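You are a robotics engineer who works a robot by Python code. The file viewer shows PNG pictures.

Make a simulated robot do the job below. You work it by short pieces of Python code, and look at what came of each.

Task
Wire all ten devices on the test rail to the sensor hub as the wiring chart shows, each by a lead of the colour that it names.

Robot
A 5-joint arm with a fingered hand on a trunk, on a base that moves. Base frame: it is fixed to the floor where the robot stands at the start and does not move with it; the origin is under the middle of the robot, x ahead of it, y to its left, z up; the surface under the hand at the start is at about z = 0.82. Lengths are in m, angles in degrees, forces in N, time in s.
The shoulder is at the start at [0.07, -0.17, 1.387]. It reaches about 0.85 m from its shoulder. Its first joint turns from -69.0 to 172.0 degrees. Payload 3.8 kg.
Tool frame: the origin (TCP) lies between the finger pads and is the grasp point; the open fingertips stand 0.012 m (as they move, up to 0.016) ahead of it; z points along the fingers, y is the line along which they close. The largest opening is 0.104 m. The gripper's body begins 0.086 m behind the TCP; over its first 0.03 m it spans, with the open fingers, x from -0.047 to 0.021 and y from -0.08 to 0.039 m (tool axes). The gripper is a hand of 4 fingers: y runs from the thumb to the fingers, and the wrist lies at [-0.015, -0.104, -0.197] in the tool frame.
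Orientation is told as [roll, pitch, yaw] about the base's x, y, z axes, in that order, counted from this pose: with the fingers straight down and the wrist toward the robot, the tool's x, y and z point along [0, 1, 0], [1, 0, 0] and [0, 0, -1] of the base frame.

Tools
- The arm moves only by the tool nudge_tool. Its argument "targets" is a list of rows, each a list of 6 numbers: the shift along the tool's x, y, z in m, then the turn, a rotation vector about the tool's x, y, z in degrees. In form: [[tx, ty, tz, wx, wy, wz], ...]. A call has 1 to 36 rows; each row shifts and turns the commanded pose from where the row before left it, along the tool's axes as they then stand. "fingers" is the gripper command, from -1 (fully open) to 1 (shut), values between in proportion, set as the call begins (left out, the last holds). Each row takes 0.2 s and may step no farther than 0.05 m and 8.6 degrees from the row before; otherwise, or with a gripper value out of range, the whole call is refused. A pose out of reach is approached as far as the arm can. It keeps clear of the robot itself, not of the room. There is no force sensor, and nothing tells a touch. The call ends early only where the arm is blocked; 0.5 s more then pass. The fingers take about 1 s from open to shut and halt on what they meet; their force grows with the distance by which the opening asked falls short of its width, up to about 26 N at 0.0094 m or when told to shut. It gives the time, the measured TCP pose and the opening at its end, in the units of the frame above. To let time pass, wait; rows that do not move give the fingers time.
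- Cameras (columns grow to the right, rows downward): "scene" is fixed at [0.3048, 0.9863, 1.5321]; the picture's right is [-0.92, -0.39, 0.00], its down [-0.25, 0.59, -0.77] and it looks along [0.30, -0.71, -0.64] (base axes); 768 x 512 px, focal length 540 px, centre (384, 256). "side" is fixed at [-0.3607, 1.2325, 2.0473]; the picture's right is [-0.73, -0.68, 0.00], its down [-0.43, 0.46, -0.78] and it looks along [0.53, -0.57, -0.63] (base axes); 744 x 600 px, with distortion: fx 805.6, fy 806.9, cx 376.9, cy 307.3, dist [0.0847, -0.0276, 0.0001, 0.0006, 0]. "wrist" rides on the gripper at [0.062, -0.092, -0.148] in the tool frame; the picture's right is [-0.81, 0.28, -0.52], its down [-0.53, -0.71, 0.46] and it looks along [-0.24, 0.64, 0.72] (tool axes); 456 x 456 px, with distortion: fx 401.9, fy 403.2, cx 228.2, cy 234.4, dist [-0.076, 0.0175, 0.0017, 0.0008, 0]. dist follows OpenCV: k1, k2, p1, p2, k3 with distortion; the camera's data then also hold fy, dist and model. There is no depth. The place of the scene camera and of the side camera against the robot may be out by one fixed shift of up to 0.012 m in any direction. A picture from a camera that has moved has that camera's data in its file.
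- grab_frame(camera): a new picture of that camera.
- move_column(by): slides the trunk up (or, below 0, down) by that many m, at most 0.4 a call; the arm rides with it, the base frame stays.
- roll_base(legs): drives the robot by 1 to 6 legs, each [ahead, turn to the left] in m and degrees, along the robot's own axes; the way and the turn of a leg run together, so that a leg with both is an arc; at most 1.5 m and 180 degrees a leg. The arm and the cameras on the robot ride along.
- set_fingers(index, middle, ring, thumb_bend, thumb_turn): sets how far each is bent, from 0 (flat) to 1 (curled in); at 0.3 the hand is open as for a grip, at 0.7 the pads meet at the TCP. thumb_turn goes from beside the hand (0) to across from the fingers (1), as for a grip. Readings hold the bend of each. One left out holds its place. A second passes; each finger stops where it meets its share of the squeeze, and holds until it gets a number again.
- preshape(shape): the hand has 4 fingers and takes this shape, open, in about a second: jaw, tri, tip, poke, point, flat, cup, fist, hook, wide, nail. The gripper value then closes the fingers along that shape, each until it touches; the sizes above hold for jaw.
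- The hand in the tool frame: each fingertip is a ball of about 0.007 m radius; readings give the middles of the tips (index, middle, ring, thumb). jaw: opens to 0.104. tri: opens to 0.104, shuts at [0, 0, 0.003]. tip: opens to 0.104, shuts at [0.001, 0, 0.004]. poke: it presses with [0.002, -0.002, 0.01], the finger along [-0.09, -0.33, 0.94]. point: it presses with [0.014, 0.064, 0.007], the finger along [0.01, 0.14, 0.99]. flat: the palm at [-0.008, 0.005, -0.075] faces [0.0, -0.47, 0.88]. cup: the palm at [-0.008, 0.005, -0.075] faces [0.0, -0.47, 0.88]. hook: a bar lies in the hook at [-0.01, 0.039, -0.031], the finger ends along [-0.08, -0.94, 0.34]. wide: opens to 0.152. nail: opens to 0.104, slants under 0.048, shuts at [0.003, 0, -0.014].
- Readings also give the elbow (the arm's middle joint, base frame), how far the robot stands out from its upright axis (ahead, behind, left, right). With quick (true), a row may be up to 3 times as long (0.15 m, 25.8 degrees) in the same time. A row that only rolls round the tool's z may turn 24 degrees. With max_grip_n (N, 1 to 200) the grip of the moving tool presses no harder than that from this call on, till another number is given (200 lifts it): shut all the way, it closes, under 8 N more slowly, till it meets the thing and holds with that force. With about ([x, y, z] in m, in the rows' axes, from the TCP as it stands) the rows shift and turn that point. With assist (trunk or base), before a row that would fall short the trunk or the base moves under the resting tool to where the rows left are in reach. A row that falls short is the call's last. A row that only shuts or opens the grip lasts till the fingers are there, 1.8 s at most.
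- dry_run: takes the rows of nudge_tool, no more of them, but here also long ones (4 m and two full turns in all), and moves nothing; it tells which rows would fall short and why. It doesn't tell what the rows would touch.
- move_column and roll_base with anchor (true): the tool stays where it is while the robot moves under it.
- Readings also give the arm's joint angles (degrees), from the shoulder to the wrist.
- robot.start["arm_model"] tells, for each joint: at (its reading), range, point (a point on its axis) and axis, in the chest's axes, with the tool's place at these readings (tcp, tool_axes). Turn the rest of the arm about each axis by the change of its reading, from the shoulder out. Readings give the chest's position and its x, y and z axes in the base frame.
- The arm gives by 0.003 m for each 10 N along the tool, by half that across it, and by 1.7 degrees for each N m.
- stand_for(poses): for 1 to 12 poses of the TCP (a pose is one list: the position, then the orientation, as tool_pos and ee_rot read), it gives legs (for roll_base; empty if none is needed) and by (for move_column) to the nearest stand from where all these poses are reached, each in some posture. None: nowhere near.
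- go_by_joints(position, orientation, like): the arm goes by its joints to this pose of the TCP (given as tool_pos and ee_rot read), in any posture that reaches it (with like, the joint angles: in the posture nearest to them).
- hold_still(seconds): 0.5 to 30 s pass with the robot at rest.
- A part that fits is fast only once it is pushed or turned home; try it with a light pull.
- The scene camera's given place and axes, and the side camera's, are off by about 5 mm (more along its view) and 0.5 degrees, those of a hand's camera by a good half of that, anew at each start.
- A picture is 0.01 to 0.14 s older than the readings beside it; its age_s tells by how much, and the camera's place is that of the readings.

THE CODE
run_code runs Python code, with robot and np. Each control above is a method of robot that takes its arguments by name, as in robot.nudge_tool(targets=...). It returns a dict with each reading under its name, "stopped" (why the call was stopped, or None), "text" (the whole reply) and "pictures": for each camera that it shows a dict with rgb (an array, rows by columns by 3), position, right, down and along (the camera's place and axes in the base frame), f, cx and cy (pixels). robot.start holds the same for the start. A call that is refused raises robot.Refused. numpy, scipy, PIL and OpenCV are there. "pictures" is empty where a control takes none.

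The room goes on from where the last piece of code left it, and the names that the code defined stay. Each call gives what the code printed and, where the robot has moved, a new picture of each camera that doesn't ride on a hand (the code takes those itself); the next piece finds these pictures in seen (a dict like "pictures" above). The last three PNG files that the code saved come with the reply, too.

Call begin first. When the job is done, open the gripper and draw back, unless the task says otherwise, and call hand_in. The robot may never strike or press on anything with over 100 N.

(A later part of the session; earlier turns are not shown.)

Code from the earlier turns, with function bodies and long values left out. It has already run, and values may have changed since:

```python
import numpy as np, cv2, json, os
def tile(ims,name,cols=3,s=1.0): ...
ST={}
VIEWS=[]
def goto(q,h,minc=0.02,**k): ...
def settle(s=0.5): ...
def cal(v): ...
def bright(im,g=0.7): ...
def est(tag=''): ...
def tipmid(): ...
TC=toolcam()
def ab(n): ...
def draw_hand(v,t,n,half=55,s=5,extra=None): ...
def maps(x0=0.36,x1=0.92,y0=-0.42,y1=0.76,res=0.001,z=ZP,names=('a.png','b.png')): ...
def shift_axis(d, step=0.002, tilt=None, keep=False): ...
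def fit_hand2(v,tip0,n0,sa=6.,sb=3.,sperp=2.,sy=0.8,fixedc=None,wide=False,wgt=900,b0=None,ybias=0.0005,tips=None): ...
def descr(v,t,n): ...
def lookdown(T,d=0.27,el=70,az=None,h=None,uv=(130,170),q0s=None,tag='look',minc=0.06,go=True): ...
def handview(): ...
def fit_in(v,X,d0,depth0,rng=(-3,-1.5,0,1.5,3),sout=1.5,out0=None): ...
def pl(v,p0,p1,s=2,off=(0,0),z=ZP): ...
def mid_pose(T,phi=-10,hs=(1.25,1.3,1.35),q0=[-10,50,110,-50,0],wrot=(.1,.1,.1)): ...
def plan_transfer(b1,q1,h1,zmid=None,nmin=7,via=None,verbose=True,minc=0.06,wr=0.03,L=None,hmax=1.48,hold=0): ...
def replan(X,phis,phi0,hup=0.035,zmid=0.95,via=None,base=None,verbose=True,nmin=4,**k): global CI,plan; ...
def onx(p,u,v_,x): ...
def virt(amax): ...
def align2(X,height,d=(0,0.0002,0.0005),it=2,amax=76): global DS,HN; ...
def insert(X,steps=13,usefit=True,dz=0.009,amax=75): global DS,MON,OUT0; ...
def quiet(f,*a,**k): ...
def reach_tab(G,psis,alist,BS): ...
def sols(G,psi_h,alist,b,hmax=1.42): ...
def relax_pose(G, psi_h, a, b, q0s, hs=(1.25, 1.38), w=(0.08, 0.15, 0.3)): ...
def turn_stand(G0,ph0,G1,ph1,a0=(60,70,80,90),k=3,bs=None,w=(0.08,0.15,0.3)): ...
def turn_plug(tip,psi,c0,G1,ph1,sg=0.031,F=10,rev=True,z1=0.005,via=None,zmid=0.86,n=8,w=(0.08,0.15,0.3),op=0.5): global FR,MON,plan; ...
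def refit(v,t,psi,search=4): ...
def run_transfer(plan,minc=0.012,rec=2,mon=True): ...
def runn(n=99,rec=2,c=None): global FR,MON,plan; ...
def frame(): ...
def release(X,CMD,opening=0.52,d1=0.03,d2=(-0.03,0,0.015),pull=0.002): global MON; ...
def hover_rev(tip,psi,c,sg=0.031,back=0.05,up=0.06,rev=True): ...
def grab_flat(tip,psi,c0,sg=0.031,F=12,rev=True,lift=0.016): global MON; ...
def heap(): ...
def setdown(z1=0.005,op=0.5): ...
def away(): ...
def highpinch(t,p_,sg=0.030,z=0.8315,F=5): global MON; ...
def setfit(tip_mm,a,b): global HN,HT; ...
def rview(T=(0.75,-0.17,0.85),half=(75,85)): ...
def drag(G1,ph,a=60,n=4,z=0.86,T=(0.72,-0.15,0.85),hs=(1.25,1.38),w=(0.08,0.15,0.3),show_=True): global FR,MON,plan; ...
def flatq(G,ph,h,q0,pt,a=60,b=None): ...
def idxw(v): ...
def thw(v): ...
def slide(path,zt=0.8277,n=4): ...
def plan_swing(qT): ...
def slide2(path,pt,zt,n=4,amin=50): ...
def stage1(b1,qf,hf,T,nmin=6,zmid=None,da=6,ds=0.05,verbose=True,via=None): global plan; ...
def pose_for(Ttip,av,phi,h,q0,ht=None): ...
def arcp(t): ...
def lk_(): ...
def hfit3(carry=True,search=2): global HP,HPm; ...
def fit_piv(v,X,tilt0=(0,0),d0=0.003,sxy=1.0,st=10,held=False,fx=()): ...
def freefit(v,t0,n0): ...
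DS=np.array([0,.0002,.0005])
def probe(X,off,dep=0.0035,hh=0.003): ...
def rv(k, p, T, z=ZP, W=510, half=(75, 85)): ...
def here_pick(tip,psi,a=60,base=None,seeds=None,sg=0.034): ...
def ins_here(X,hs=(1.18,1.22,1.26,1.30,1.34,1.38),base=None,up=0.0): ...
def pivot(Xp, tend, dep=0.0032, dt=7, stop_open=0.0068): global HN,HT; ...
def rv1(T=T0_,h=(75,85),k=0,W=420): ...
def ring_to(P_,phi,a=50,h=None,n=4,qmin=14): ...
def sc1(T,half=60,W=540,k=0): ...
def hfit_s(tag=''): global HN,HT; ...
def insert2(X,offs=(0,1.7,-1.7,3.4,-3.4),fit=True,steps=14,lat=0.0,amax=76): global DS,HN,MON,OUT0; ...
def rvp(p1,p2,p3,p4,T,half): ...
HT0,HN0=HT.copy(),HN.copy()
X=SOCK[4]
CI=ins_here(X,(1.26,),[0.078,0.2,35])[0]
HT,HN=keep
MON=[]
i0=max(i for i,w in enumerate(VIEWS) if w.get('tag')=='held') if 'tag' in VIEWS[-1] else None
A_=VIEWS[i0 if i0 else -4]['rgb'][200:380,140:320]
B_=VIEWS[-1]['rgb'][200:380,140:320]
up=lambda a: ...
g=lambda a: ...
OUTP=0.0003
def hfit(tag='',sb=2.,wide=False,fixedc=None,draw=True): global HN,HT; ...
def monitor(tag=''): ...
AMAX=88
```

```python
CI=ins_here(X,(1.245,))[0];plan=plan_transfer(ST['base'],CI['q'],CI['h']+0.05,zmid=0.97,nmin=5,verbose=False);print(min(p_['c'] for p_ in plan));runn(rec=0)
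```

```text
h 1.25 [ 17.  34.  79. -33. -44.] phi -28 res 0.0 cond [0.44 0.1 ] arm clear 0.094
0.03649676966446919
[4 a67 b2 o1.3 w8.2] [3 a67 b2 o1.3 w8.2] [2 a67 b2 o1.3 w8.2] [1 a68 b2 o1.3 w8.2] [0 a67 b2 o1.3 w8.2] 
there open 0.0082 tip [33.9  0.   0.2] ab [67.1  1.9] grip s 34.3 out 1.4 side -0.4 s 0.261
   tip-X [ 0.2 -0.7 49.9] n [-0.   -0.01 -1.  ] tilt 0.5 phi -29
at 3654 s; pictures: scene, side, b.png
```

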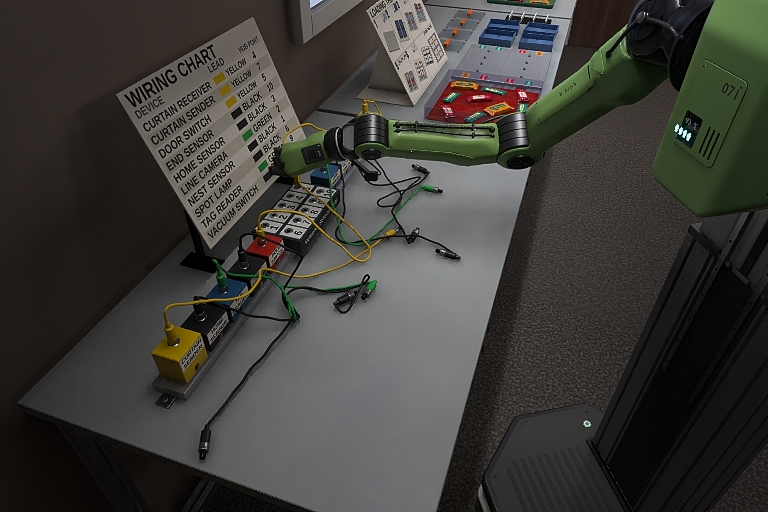

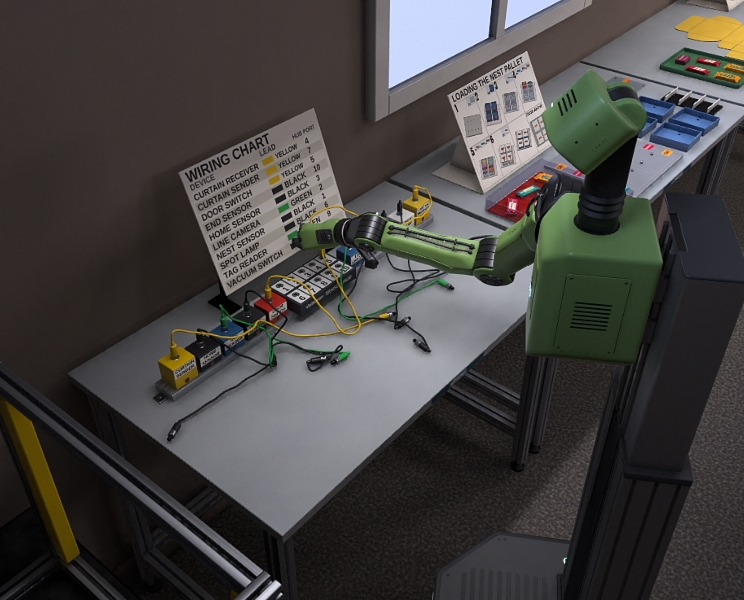

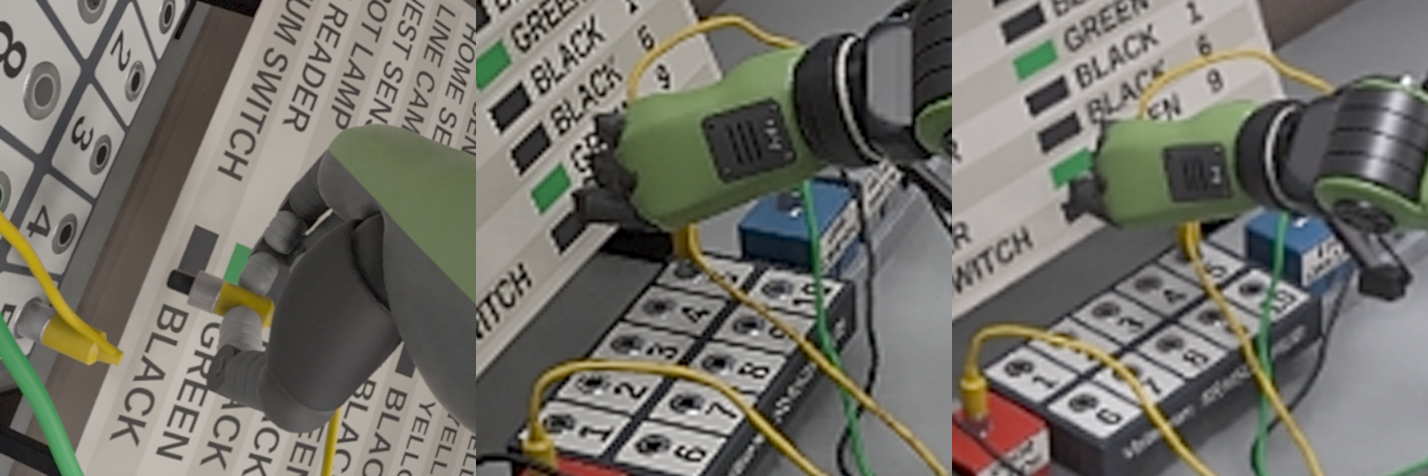

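```python
F,CMD=insert2(X,offs=(0.5,),steps=0);v=est();tile(MON+[cv2.resize(bright(v['rgb'],0.5)[150:440,110:400],(315,315))],'a.png',4,1.2)
```

```text
near 0.0078 tip [34.8 -0.5 -0.3] ab [68.1  1.3] grip s 34.0 out 1.4 side -0.1 s 0.189 moved 1.1
near 0.0078 tip [34.9 -0.6 -0.4] ab [68.5  1. ] grip s 34.0 out 1.4 side -0.1 s 0.189 moved 0.7
elev 14 phi -28
in depth 0.5 [1.8 0.4] s 32.8 sc 0.16 lag 3.3
   off 0.5 tip [ 0.9 -0.1 -0.8] 0.0077
at 3662 s; pictures: scene, side, a.png
```

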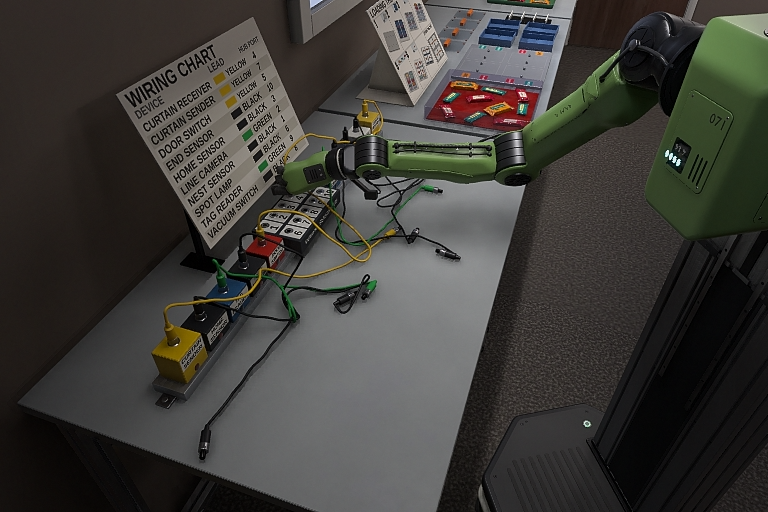

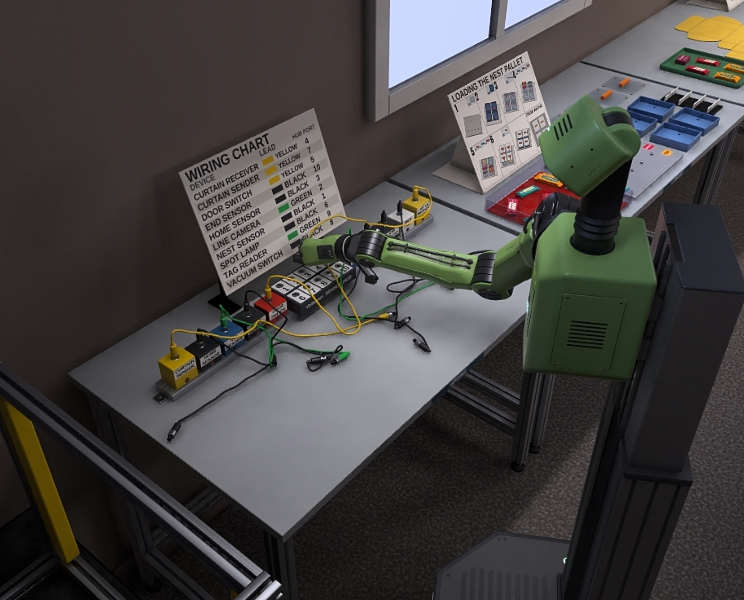

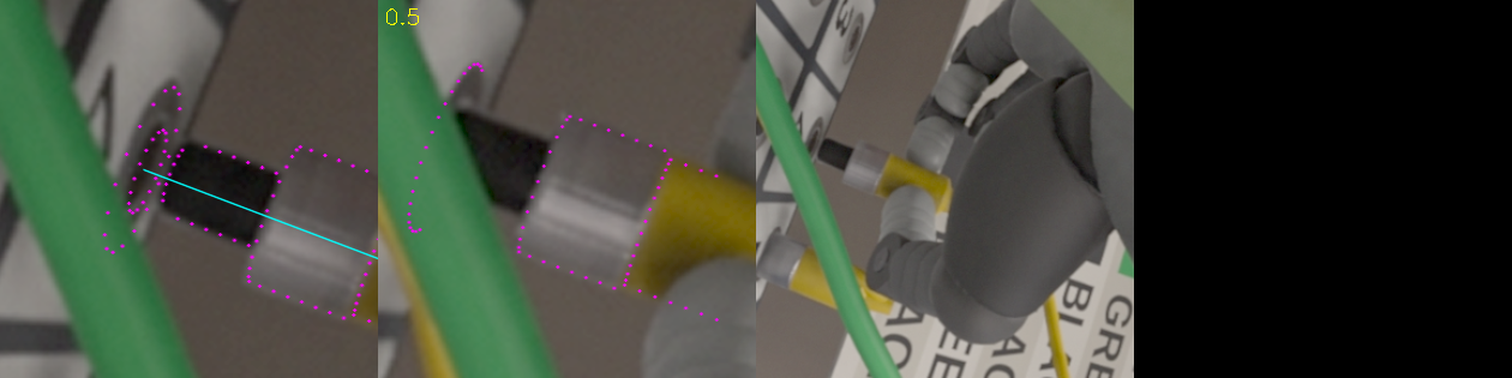

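```python
F,CMD=insert2(X,offs=(2.3,-1.3,4.0,-3.0),steps=0,fit=False)
```

```text
elev 13 phi -27
in depth 2.0 [-0.1  0.8] s 33.1 sc 0.13 lag 1.4
   off 2.3 tip [ 0.2  0.2 -2.7] 0.0076
at 3667 s; pictures: scene, side, a.png
```

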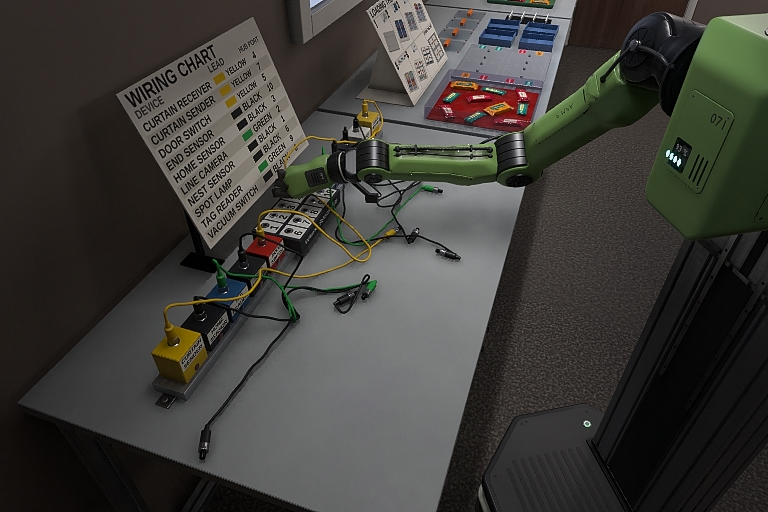

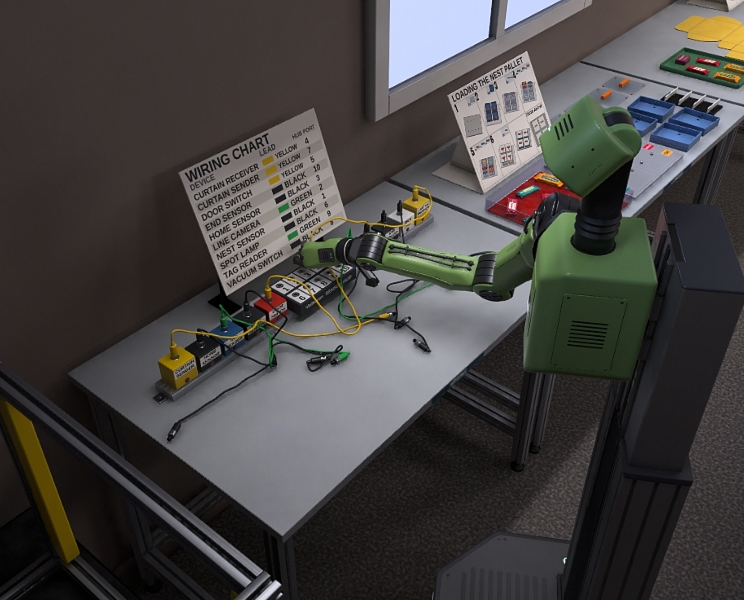

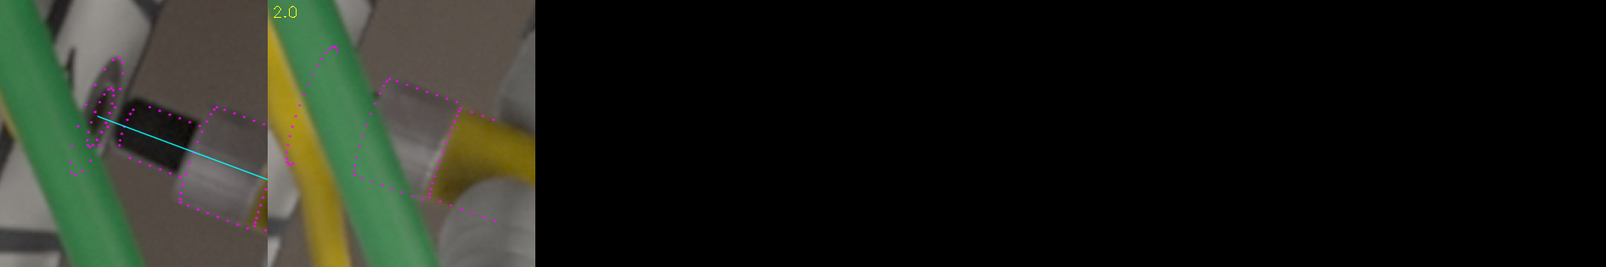

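```python
def push2(X,CMD,steps=10,maxlag=0.0125,dz=0.002,ff=0.25,F=None,gain=0.6):
    d_prev=None;lag_prev=0
    for k in range(steps):
        v=cal(VIEWS[-1]);lag=v['Pm']-CMD;yt=np.r_[v['Rm'][:2,1],0];lat=np.zeros(3)
        if lag[2]>maxlag: print('lag limit');break
        if F is not None and F['score']>0.125:
            lat=-gain*np.r_[np.tan(np.radians(F['tilt']))*max(0.015,F['s']-F['depth']),0];nl=np.linalg.norm(lat)
            if nl>0.0012: lat*=0.0012/nl
        d=lat+[0,0,-dz]-ff*dz*yt*(lag[2]>0.001);r=shift_axis(d,0.0007);CMD+=d;settle();v=est('push');tm=v['Pm']+v['Rm']@HT-X;F=fit_in(v,X,DS,-tm[2]-0.0005);MON.append(F['im'])
        print('push',k,'model tip',np.round(tm*1000,1),'| depth %.1f'%(F['depth']*1000),'tilt',np.round(F['tilt'],1),'s %.1f'%(F['s']*1000),'lag',np.round((v['Pm']-CMD)*1000,1),'open',ST['r']['opening'],'sc %.2f'%F['score'],r['stopped'] or '')
        if r['stopped'] or ST['r']['opening']<0.002 or (F['score']>0.125 and F['s']<0.022): break
        if -tm[2]>0.0112 and (F['depth']>0.0103 or F['score']<0.125): break
    tile(MON[-12:],'a.png',6,0.85);return F,CMD
F,CMD=push2(X,CMD,5,F=F)
```

```text
push 0 model tip [-0.1  0.4 -3.1] | depth 2.0 tilt [-0.3  0.7] s 32.7 lag [-0.   0.8  3. ] open 0.0077 sc 0.13 
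push 1 model tip [-0.1 -0.7 -5.3] | depth 4.1 tilt [-0.9 -1.8] s 33.3 lag [-0.   0.5  2.8] open 0.0081 sc 0.13 
push 2 model tip [ 0.  -0.4 -5.7] | depth 4.9 tilt [ 0.3 -0.9] s 33.6 lag [0.  0.7 4.4] open 0.0082 sc 0.13 
push 3 model tip [ 0.2  0.7 -6.5] | depth 5.3 tilt [-1.1  0.8] s 33.2 lag [0.5 1.9 5.6] open 0.008 sc 0.13 
push 4 model tip [ 0.5  0.7 -7.5] | depth 5.9 tilt [1.4 0.4] s 33.0 lag [0.6 2.6 6.6] open 0.008 sc 0.13
at 3675 s; pictures: scene, side, a.png
```

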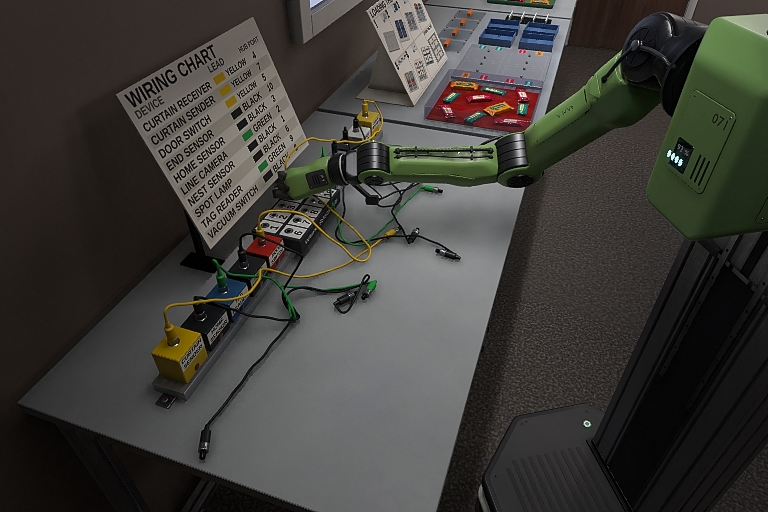

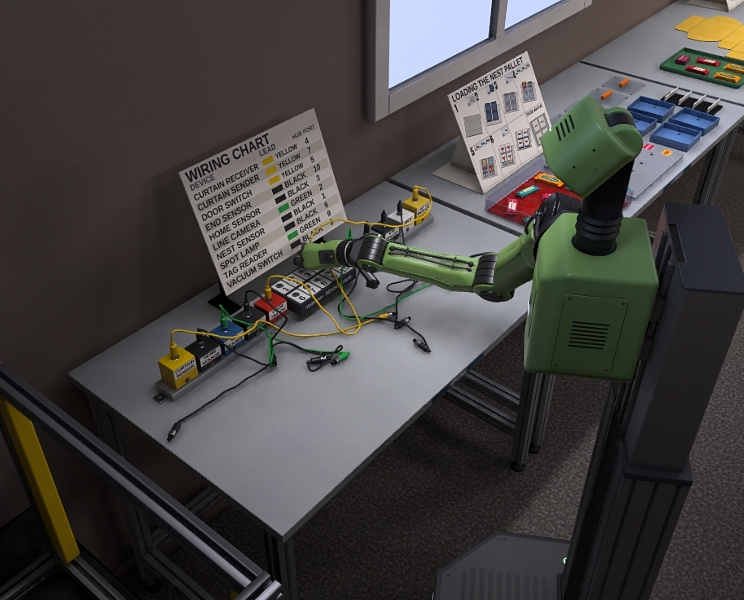

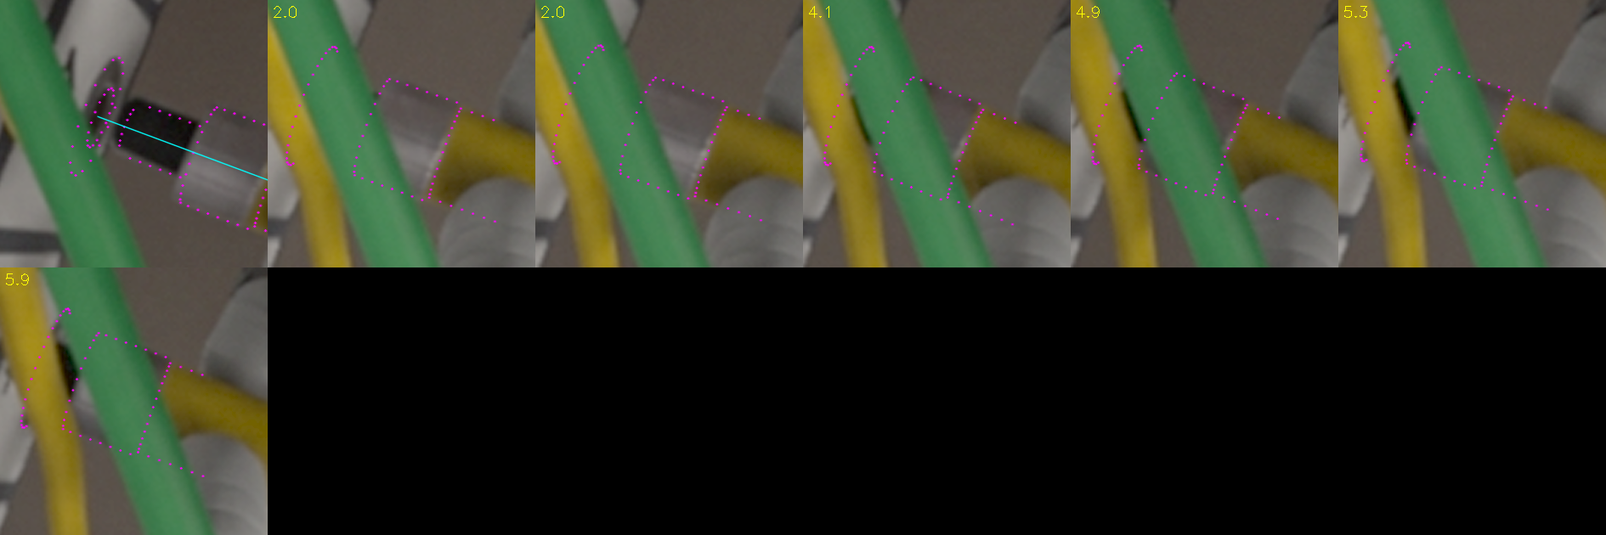

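```python
MON=[];F,CMD=push2(X,CMD,5,F=F)
```

```text
push 0 model tip [ 0.3  0.1 -8.5] | depth 6.3 tilt [ 0.1 -0.3] s 32.9 lag [1.  2.6 7.7] open 0.008 sc 0.12 
push 1 model tip [ 0.3  0.  -9.6] | depth 8.2 tilt [-0.6  1.9] s 33.7 lag [1.1 2.9 8.6] open 0.008 sc 0.12 
push 2 model tip [ -0.9  -0.1 -13.1] | depth 10.8 tilt [ 1.3 -0.8] s 32.6 lag [0.3 3.2 7. ] open 0.008 sc 0.13
at 3679 s; pictures: scene, side, a.png
```

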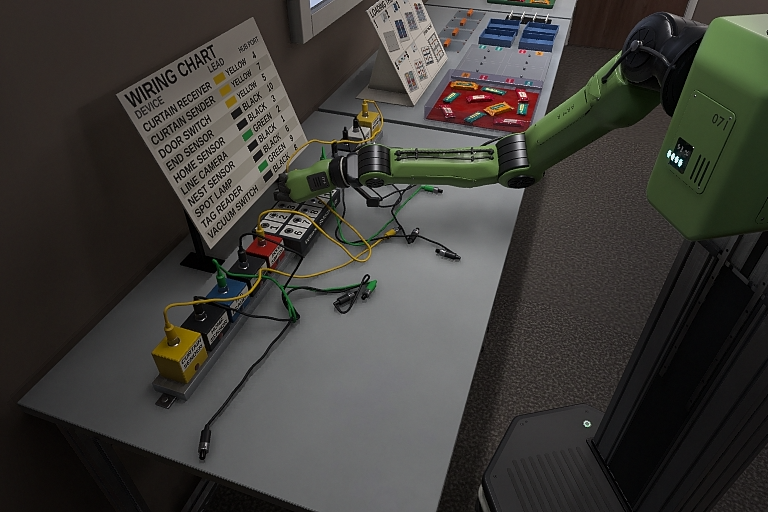

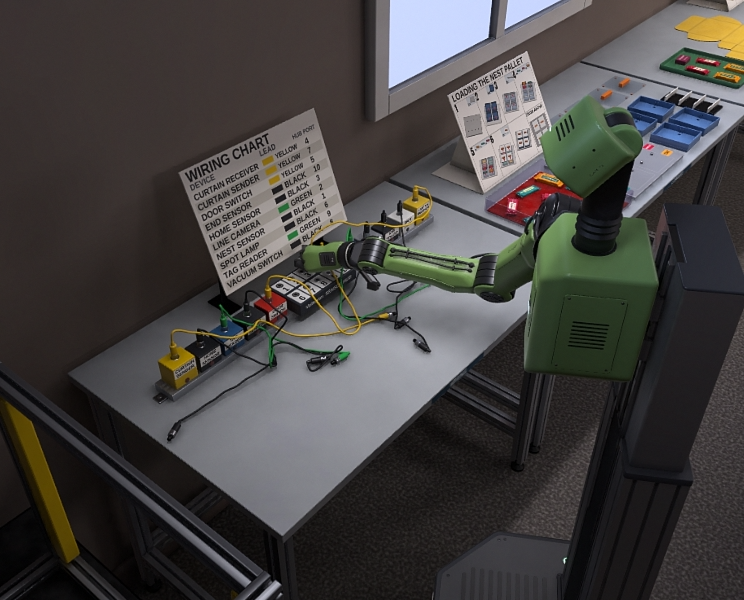

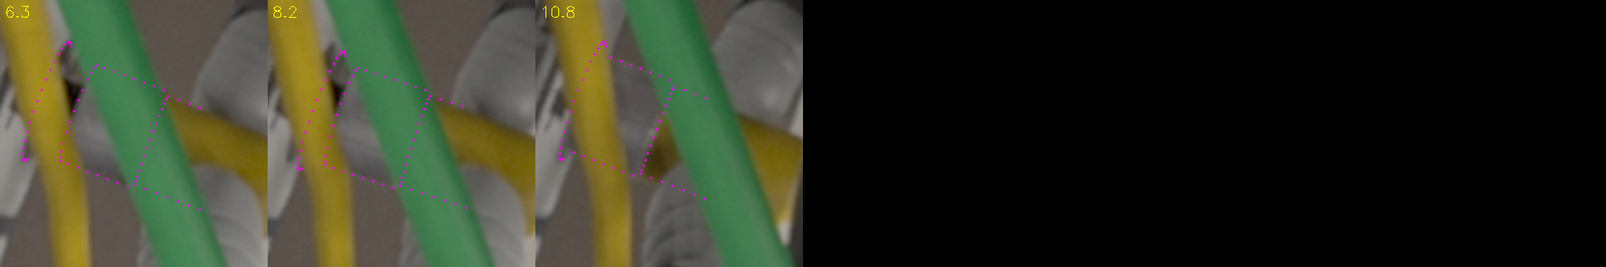

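```python
F,CMD=push2(X,CMD,1,dz=0.0012,F=F); v=release(X,CMD,opening=0.6,d2=(-0.02,0.005,0.03)); away()
```

```text
push 0 model tip [ -1.1  -0.2 -13.5] | depth 12.1 tilt [ 0.1 -2. ] s 33.7 lag [0.5 3.3 7.9] open 0.008 sc 0.13 
pull: depth 10.6 -> 9.5 lag [0.  0.2 0.5]
released depth 6.6 [0.2 1. ] 0.0214
at 3694 s; pictures: scene, side, a.png, b.png
```

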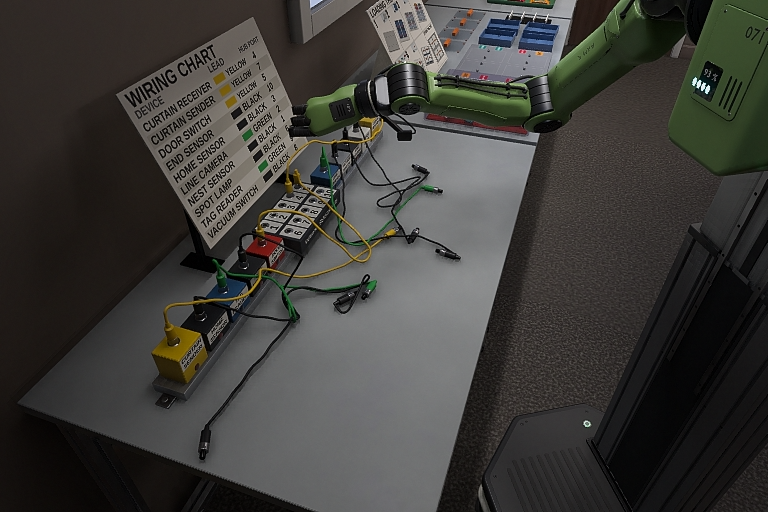

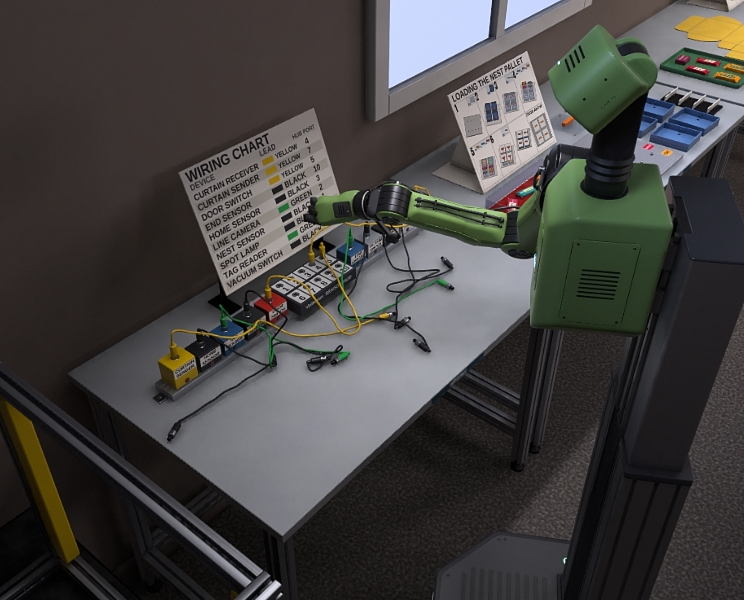

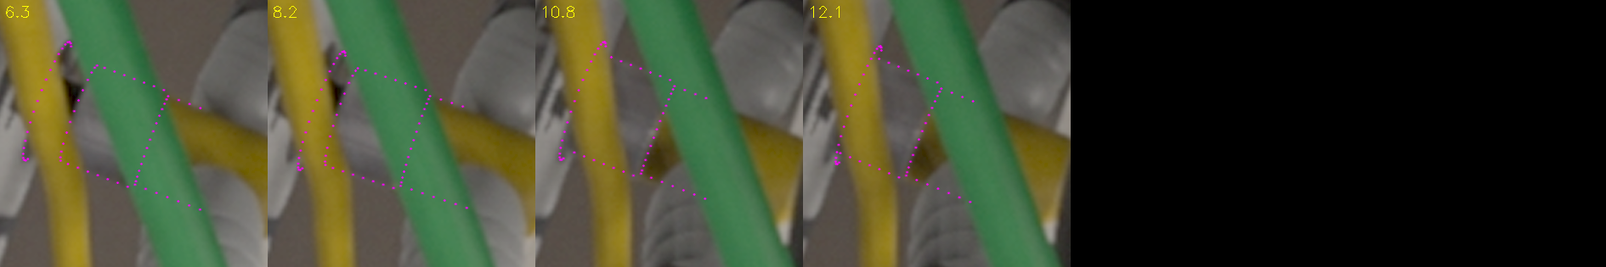

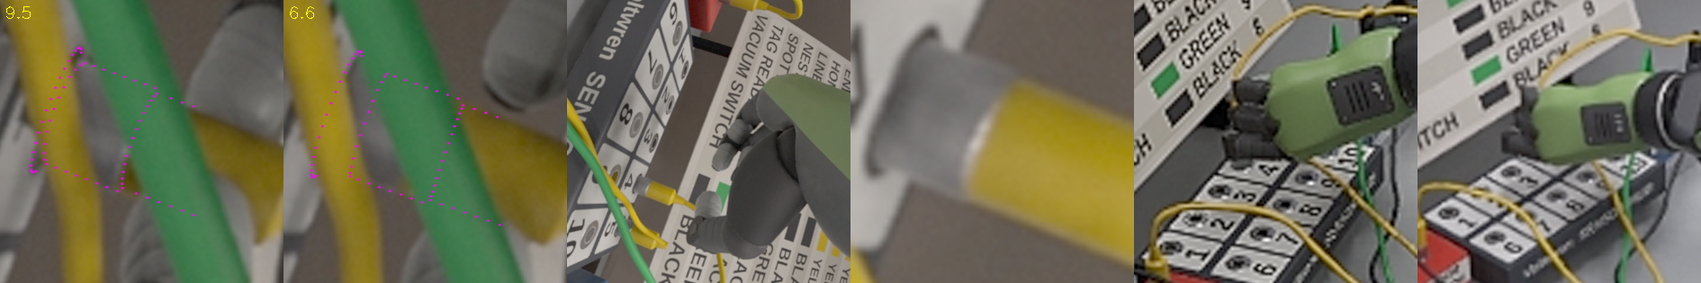

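```python
goto([-50,90,110,-30,30],1.46,0.03);settle();maps(0.45,0.92,-0.22,0.76,res=0.0007)
```

```text
at 3700 s; pictures: scene, side, a.png, b.png
```

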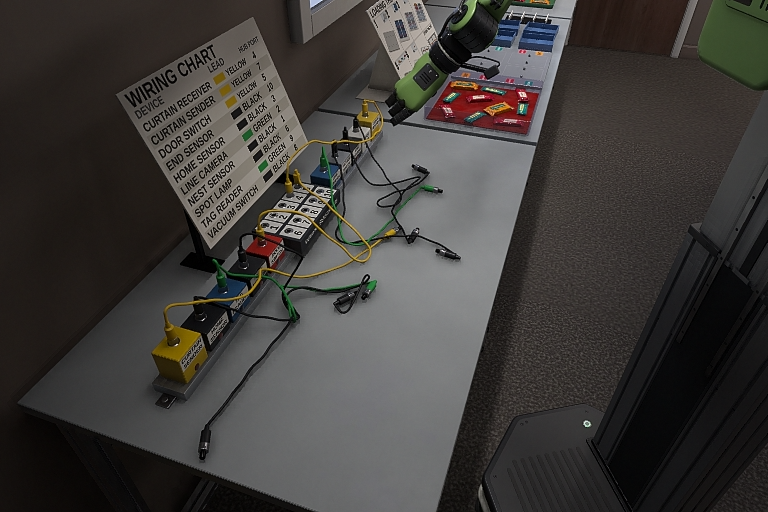

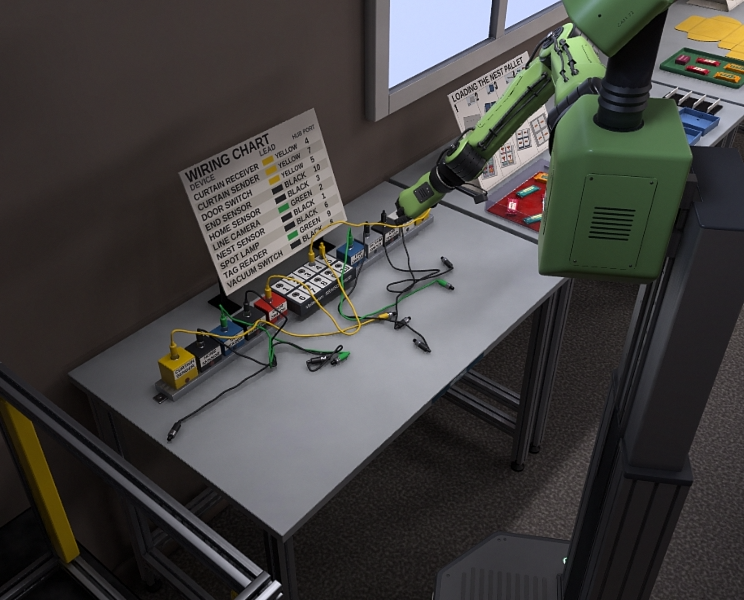

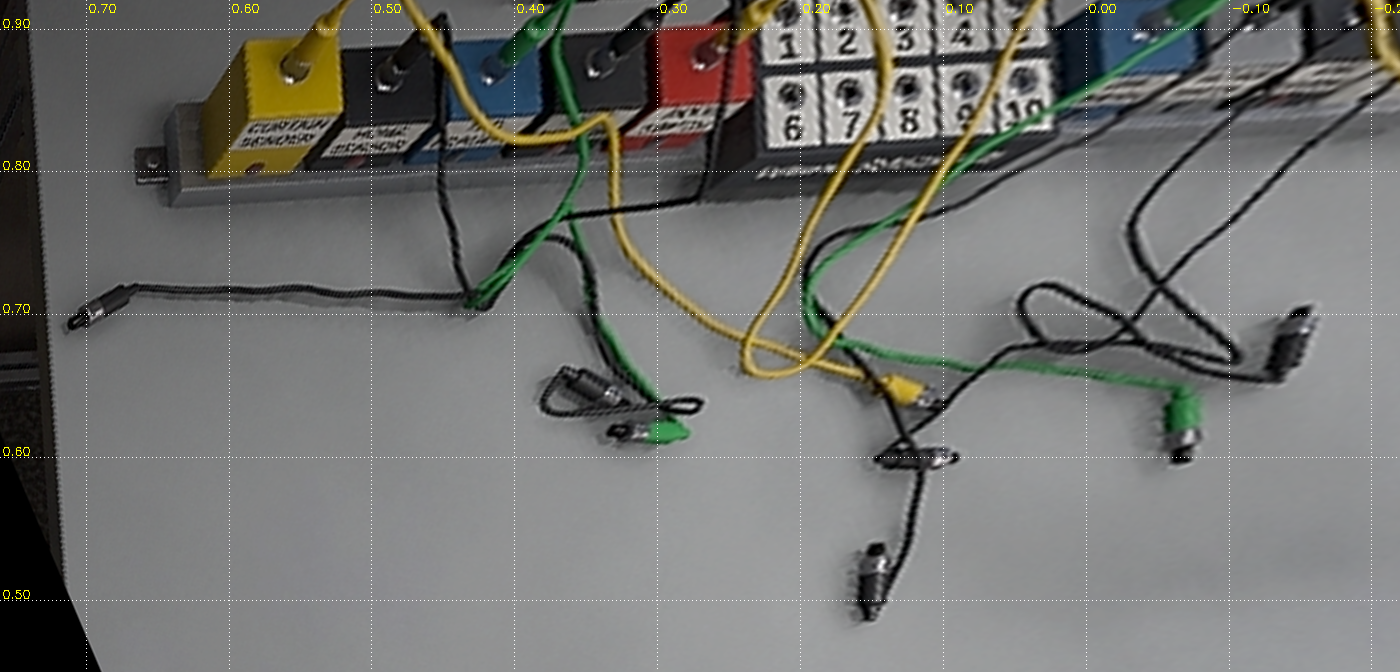

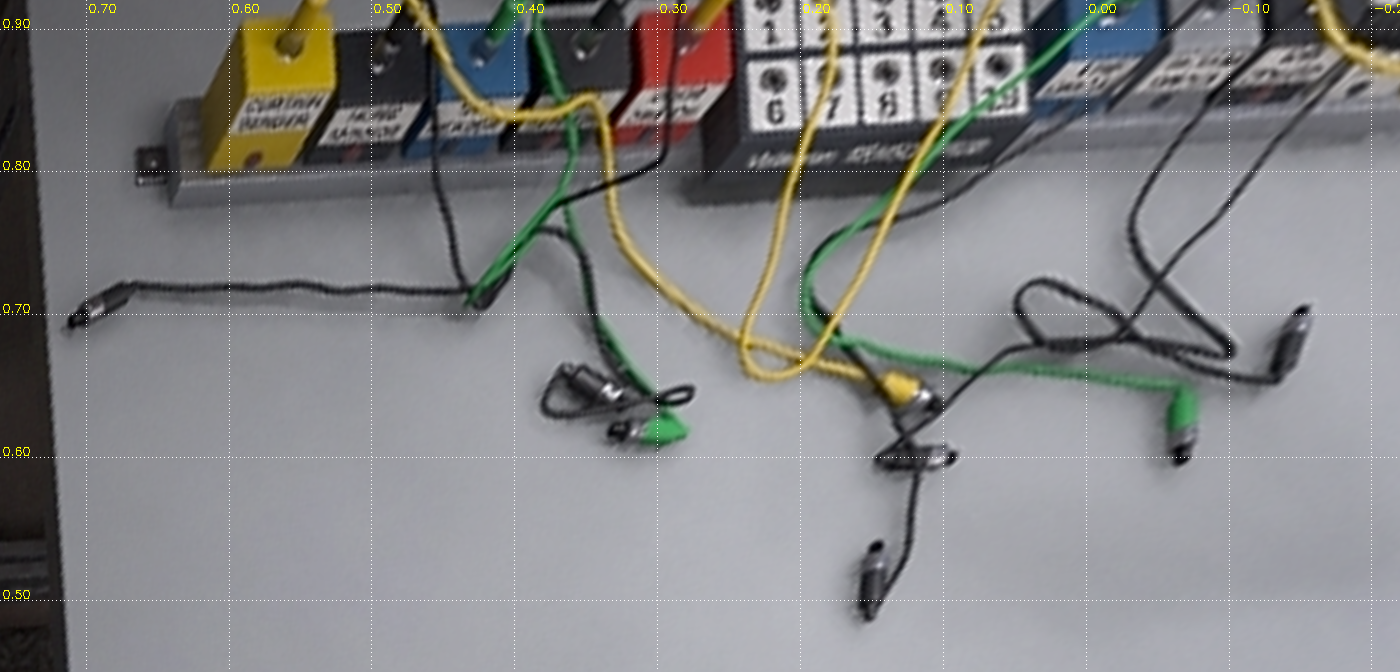

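```python
import time, inspect
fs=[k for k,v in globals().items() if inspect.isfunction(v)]
print(len(fs)); 
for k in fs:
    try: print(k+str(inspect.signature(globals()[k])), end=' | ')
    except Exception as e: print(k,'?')
maps(0.40,0.95,-0.40,0.75,0.001)
```

```text
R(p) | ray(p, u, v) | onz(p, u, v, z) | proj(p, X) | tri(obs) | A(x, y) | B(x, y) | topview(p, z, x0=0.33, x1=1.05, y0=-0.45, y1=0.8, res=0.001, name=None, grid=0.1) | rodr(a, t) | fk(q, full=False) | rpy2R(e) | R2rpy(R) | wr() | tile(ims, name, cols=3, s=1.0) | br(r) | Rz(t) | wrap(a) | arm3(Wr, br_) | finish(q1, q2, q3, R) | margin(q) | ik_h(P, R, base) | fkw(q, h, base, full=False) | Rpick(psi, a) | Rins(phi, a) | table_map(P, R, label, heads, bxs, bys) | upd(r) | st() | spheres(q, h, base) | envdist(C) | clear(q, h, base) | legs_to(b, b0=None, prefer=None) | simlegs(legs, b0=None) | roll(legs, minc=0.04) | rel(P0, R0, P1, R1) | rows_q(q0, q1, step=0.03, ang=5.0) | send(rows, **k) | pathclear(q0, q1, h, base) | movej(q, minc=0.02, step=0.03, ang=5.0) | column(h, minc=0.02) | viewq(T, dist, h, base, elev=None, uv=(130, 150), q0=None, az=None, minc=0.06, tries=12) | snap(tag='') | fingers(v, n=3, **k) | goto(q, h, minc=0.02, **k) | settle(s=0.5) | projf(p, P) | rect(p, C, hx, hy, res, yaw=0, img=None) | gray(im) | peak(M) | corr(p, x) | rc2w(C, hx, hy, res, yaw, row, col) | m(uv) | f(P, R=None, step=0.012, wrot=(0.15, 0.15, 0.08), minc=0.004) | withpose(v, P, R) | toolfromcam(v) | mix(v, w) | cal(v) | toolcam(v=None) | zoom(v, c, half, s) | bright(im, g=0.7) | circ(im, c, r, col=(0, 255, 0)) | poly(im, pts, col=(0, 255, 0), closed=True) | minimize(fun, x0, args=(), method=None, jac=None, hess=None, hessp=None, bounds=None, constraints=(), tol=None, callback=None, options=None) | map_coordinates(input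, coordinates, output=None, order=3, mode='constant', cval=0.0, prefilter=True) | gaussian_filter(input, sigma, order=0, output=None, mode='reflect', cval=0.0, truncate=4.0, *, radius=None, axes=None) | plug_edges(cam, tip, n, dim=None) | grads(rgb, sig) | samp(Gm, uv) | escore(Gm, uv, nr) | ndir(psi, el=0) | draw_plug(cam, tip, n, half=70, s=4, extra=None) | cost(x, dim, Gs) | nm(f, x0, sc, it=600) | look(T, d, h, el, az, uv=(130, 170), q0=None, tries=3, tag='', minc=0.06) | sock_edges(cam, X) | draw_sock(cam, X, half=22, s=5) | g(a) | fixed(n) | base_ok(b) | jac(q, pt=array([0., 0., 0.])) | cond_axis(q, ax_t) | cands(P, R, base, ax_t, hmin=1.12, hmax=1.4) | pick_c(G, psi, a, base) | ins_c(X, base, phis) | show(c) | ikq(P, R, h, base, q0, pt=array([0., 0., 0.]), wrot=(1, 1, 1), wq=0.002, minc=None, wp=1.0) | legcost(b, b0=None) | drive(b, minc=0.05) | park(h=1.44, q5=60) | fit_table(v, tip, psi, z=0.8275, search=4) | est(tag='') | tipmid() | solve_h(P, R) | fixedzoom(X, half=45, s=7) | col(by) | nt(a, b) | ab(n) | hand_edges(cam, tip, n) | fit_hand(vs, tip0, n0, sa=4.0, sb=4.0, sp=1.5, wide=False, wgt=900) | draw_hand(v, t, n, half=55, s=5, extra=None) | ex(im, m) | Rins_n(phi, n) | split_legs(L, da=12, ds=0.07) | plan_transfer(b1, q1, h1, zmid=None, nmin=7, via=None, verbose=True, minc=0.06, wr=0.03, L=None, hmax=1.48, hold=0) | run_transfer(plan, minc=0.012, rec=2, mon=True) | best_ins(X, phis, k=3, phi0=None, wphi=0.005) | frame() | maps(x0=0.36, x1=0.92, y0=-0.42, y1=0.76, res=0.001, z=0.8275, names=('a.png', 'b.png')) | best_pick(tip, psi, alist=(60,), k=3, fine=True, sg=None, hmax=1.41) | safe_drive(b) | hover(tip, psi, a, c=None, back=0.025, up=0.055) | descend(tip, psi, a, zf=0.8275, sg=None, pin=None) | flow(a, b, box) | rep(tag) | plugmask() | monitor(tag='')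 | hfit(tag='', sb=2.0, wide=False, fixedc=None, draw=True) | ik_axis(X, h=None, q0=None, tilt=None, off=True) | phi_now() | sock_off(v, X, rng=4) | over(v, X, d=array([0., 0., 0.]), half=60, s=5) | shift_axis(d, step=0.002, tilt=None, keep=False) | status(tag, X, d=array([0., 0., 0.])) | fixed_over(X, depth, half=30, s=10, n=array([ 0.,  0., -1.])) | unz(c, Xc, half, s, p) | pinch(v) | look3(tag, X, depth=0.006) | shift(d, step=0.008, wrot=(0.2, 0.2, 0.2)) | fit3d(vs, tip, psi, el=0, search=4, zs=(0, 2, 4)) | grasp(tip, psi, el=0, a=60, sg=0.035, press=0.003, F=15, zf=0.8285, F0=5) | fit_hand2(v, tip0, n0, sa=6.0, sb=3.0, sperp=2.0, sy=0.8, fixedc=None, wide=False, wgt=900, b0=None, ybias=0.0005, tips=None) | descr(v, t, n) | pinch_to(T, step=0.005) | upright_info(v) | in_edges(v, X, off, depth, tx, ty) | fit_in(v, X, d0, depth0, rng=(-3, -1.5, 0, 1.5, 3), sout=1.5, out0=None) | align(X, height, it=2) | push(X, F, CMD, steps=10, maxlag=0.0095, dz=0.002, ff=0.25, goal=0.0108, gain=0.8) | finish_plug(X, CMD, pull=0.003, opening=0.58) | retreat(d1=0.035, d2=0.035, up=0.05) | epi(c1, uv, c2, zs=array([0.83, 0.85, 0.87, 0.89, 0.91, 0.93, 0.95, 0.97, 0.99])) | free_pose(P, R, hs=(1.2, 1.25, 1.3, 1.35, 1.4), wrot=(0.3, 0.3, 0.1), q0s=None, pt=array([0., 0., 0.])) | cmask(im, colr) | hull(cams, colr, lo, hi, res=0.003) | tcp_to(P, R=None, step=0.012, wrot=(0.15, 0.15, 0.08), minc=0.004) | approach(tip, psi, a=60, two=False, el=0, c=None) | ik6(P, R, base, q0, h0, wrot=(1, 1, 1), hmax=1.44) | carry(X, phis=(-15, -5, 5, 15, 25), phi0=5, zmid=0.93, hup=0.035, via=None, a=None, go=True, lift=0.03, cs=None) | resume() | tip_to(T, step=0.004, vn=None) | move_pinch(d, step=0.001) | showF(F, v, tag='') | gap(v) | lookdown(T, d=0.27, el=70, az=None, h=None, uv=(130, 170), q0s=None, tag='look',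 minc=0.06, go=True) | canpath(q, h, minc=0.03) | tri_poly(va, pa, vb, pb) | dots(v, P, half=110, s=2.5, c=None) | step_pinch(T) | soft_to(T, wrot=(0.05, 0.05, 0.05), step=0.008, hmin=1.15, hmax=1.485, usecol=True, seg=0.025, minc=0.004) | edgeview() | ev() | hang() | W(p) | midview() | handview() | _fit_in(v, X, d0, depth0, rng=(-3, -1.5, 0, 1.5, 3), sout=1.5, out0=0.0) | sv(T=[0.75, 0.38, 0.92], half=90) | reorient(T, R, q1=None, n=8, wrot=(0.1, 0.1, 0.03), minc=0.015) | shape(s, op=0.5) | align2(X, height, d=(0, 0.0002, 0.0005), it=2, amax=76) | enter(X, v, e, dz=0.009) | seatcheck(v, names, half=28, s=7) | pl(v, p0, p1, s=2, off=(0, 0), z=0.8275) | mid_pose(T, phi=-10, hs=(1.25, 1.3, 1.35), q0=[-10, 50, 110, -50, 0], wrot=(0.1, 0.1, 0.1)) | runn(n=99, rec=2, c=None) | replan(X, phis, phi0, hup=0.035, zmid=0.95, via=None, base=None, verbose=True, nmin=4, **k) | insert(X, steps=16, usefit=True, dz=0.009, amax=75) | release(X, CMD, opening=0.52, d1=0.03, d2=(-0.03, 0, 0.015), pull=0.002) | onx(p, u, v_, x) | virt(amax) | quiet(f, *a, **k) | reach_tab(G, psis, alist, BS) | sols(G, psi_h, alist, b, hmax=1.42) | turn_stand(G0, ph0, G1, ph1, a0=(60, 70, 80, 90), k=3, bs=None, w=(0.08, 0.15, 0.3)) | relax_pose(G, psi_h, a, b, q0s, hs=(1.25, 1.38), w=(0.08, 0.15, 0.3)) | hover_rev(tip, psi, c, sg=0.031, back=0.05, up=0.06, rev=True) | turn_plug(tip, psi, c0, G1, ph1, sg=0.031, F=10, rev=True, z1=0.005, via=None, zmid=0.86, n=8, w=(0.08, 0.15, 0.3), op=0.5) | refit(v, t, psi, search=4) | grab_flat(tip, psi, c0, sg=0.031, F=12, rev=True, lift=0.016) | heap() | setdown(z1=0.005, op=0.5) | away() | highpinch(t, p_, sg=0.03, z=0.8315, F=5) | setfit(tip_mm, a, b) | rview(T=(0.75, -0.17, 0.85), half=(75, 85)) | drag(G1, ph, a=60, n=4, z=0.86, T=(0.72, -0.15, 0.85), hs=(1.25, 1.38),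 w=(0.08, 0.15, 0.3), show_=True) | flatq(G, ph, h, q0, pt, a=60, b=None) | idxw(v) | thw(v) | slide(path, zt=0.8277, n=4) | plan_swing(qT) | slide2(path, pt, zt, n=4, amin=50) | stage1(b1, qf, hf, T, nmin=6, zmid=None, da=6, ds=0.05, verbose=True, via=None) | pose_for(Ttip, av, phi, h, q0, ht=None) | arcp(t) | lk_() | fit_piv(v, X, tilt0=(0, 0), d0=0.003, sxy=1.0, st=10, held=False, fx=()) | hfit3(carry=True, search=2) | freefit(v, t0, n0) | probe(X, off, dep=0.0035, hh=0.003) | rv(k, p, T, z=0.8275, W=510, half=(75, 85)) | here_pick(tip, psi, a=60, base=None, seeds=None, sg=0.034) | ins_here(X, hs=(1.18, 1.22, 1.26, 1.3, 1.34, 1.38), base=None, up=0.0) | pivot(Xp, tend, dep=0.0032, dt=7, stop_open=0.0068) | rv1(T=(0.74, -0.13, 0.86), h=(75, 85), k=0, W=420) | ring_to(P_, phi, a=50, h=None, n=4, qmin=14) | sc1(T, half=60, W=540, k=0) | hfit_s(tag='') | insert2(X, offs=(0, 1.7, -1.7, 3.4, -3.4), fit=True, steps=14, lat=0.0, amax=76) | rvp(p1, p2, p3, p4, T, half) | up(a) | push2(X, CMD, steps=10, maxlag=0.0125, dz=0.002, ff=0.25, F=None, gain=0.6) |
at 3700 s; pictures: a.png, b.png
```

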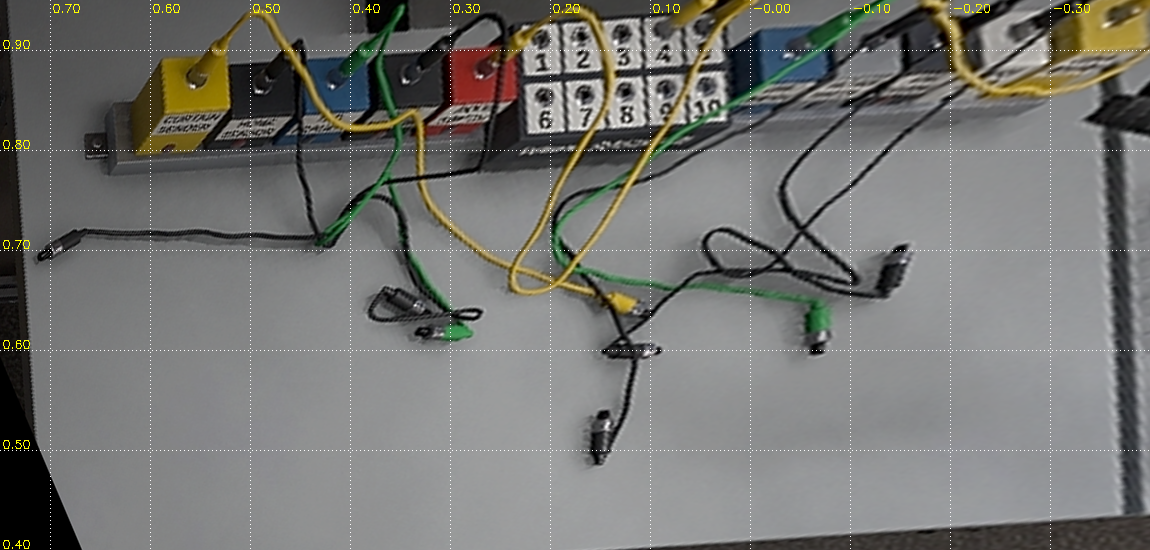

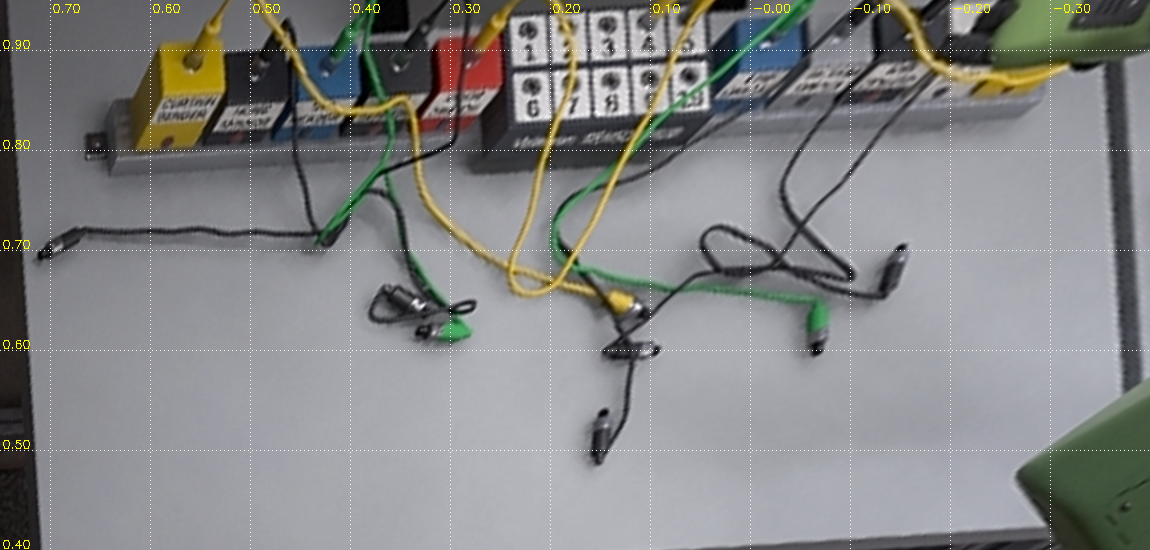

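```python
t0=time.time()
ims=[]
v1=lookdown(np.array([0.70,0.40,0.83]),0.22,70,uv=(150,170))
big=cv2.resize(bright(v1['rgb'],0.6),(1140,1140),interpolation=cv2.INTER_CUBIC)
from PIL import Image
Image.fromarray(big).save('a.png')
print(time.time()-t0)
```

```text
look cost 2.29 [ 16.  10.  90. -69. -14.] 1.33
15.401082515716553
at 3708 s; pictures: scene, side, a.png
```

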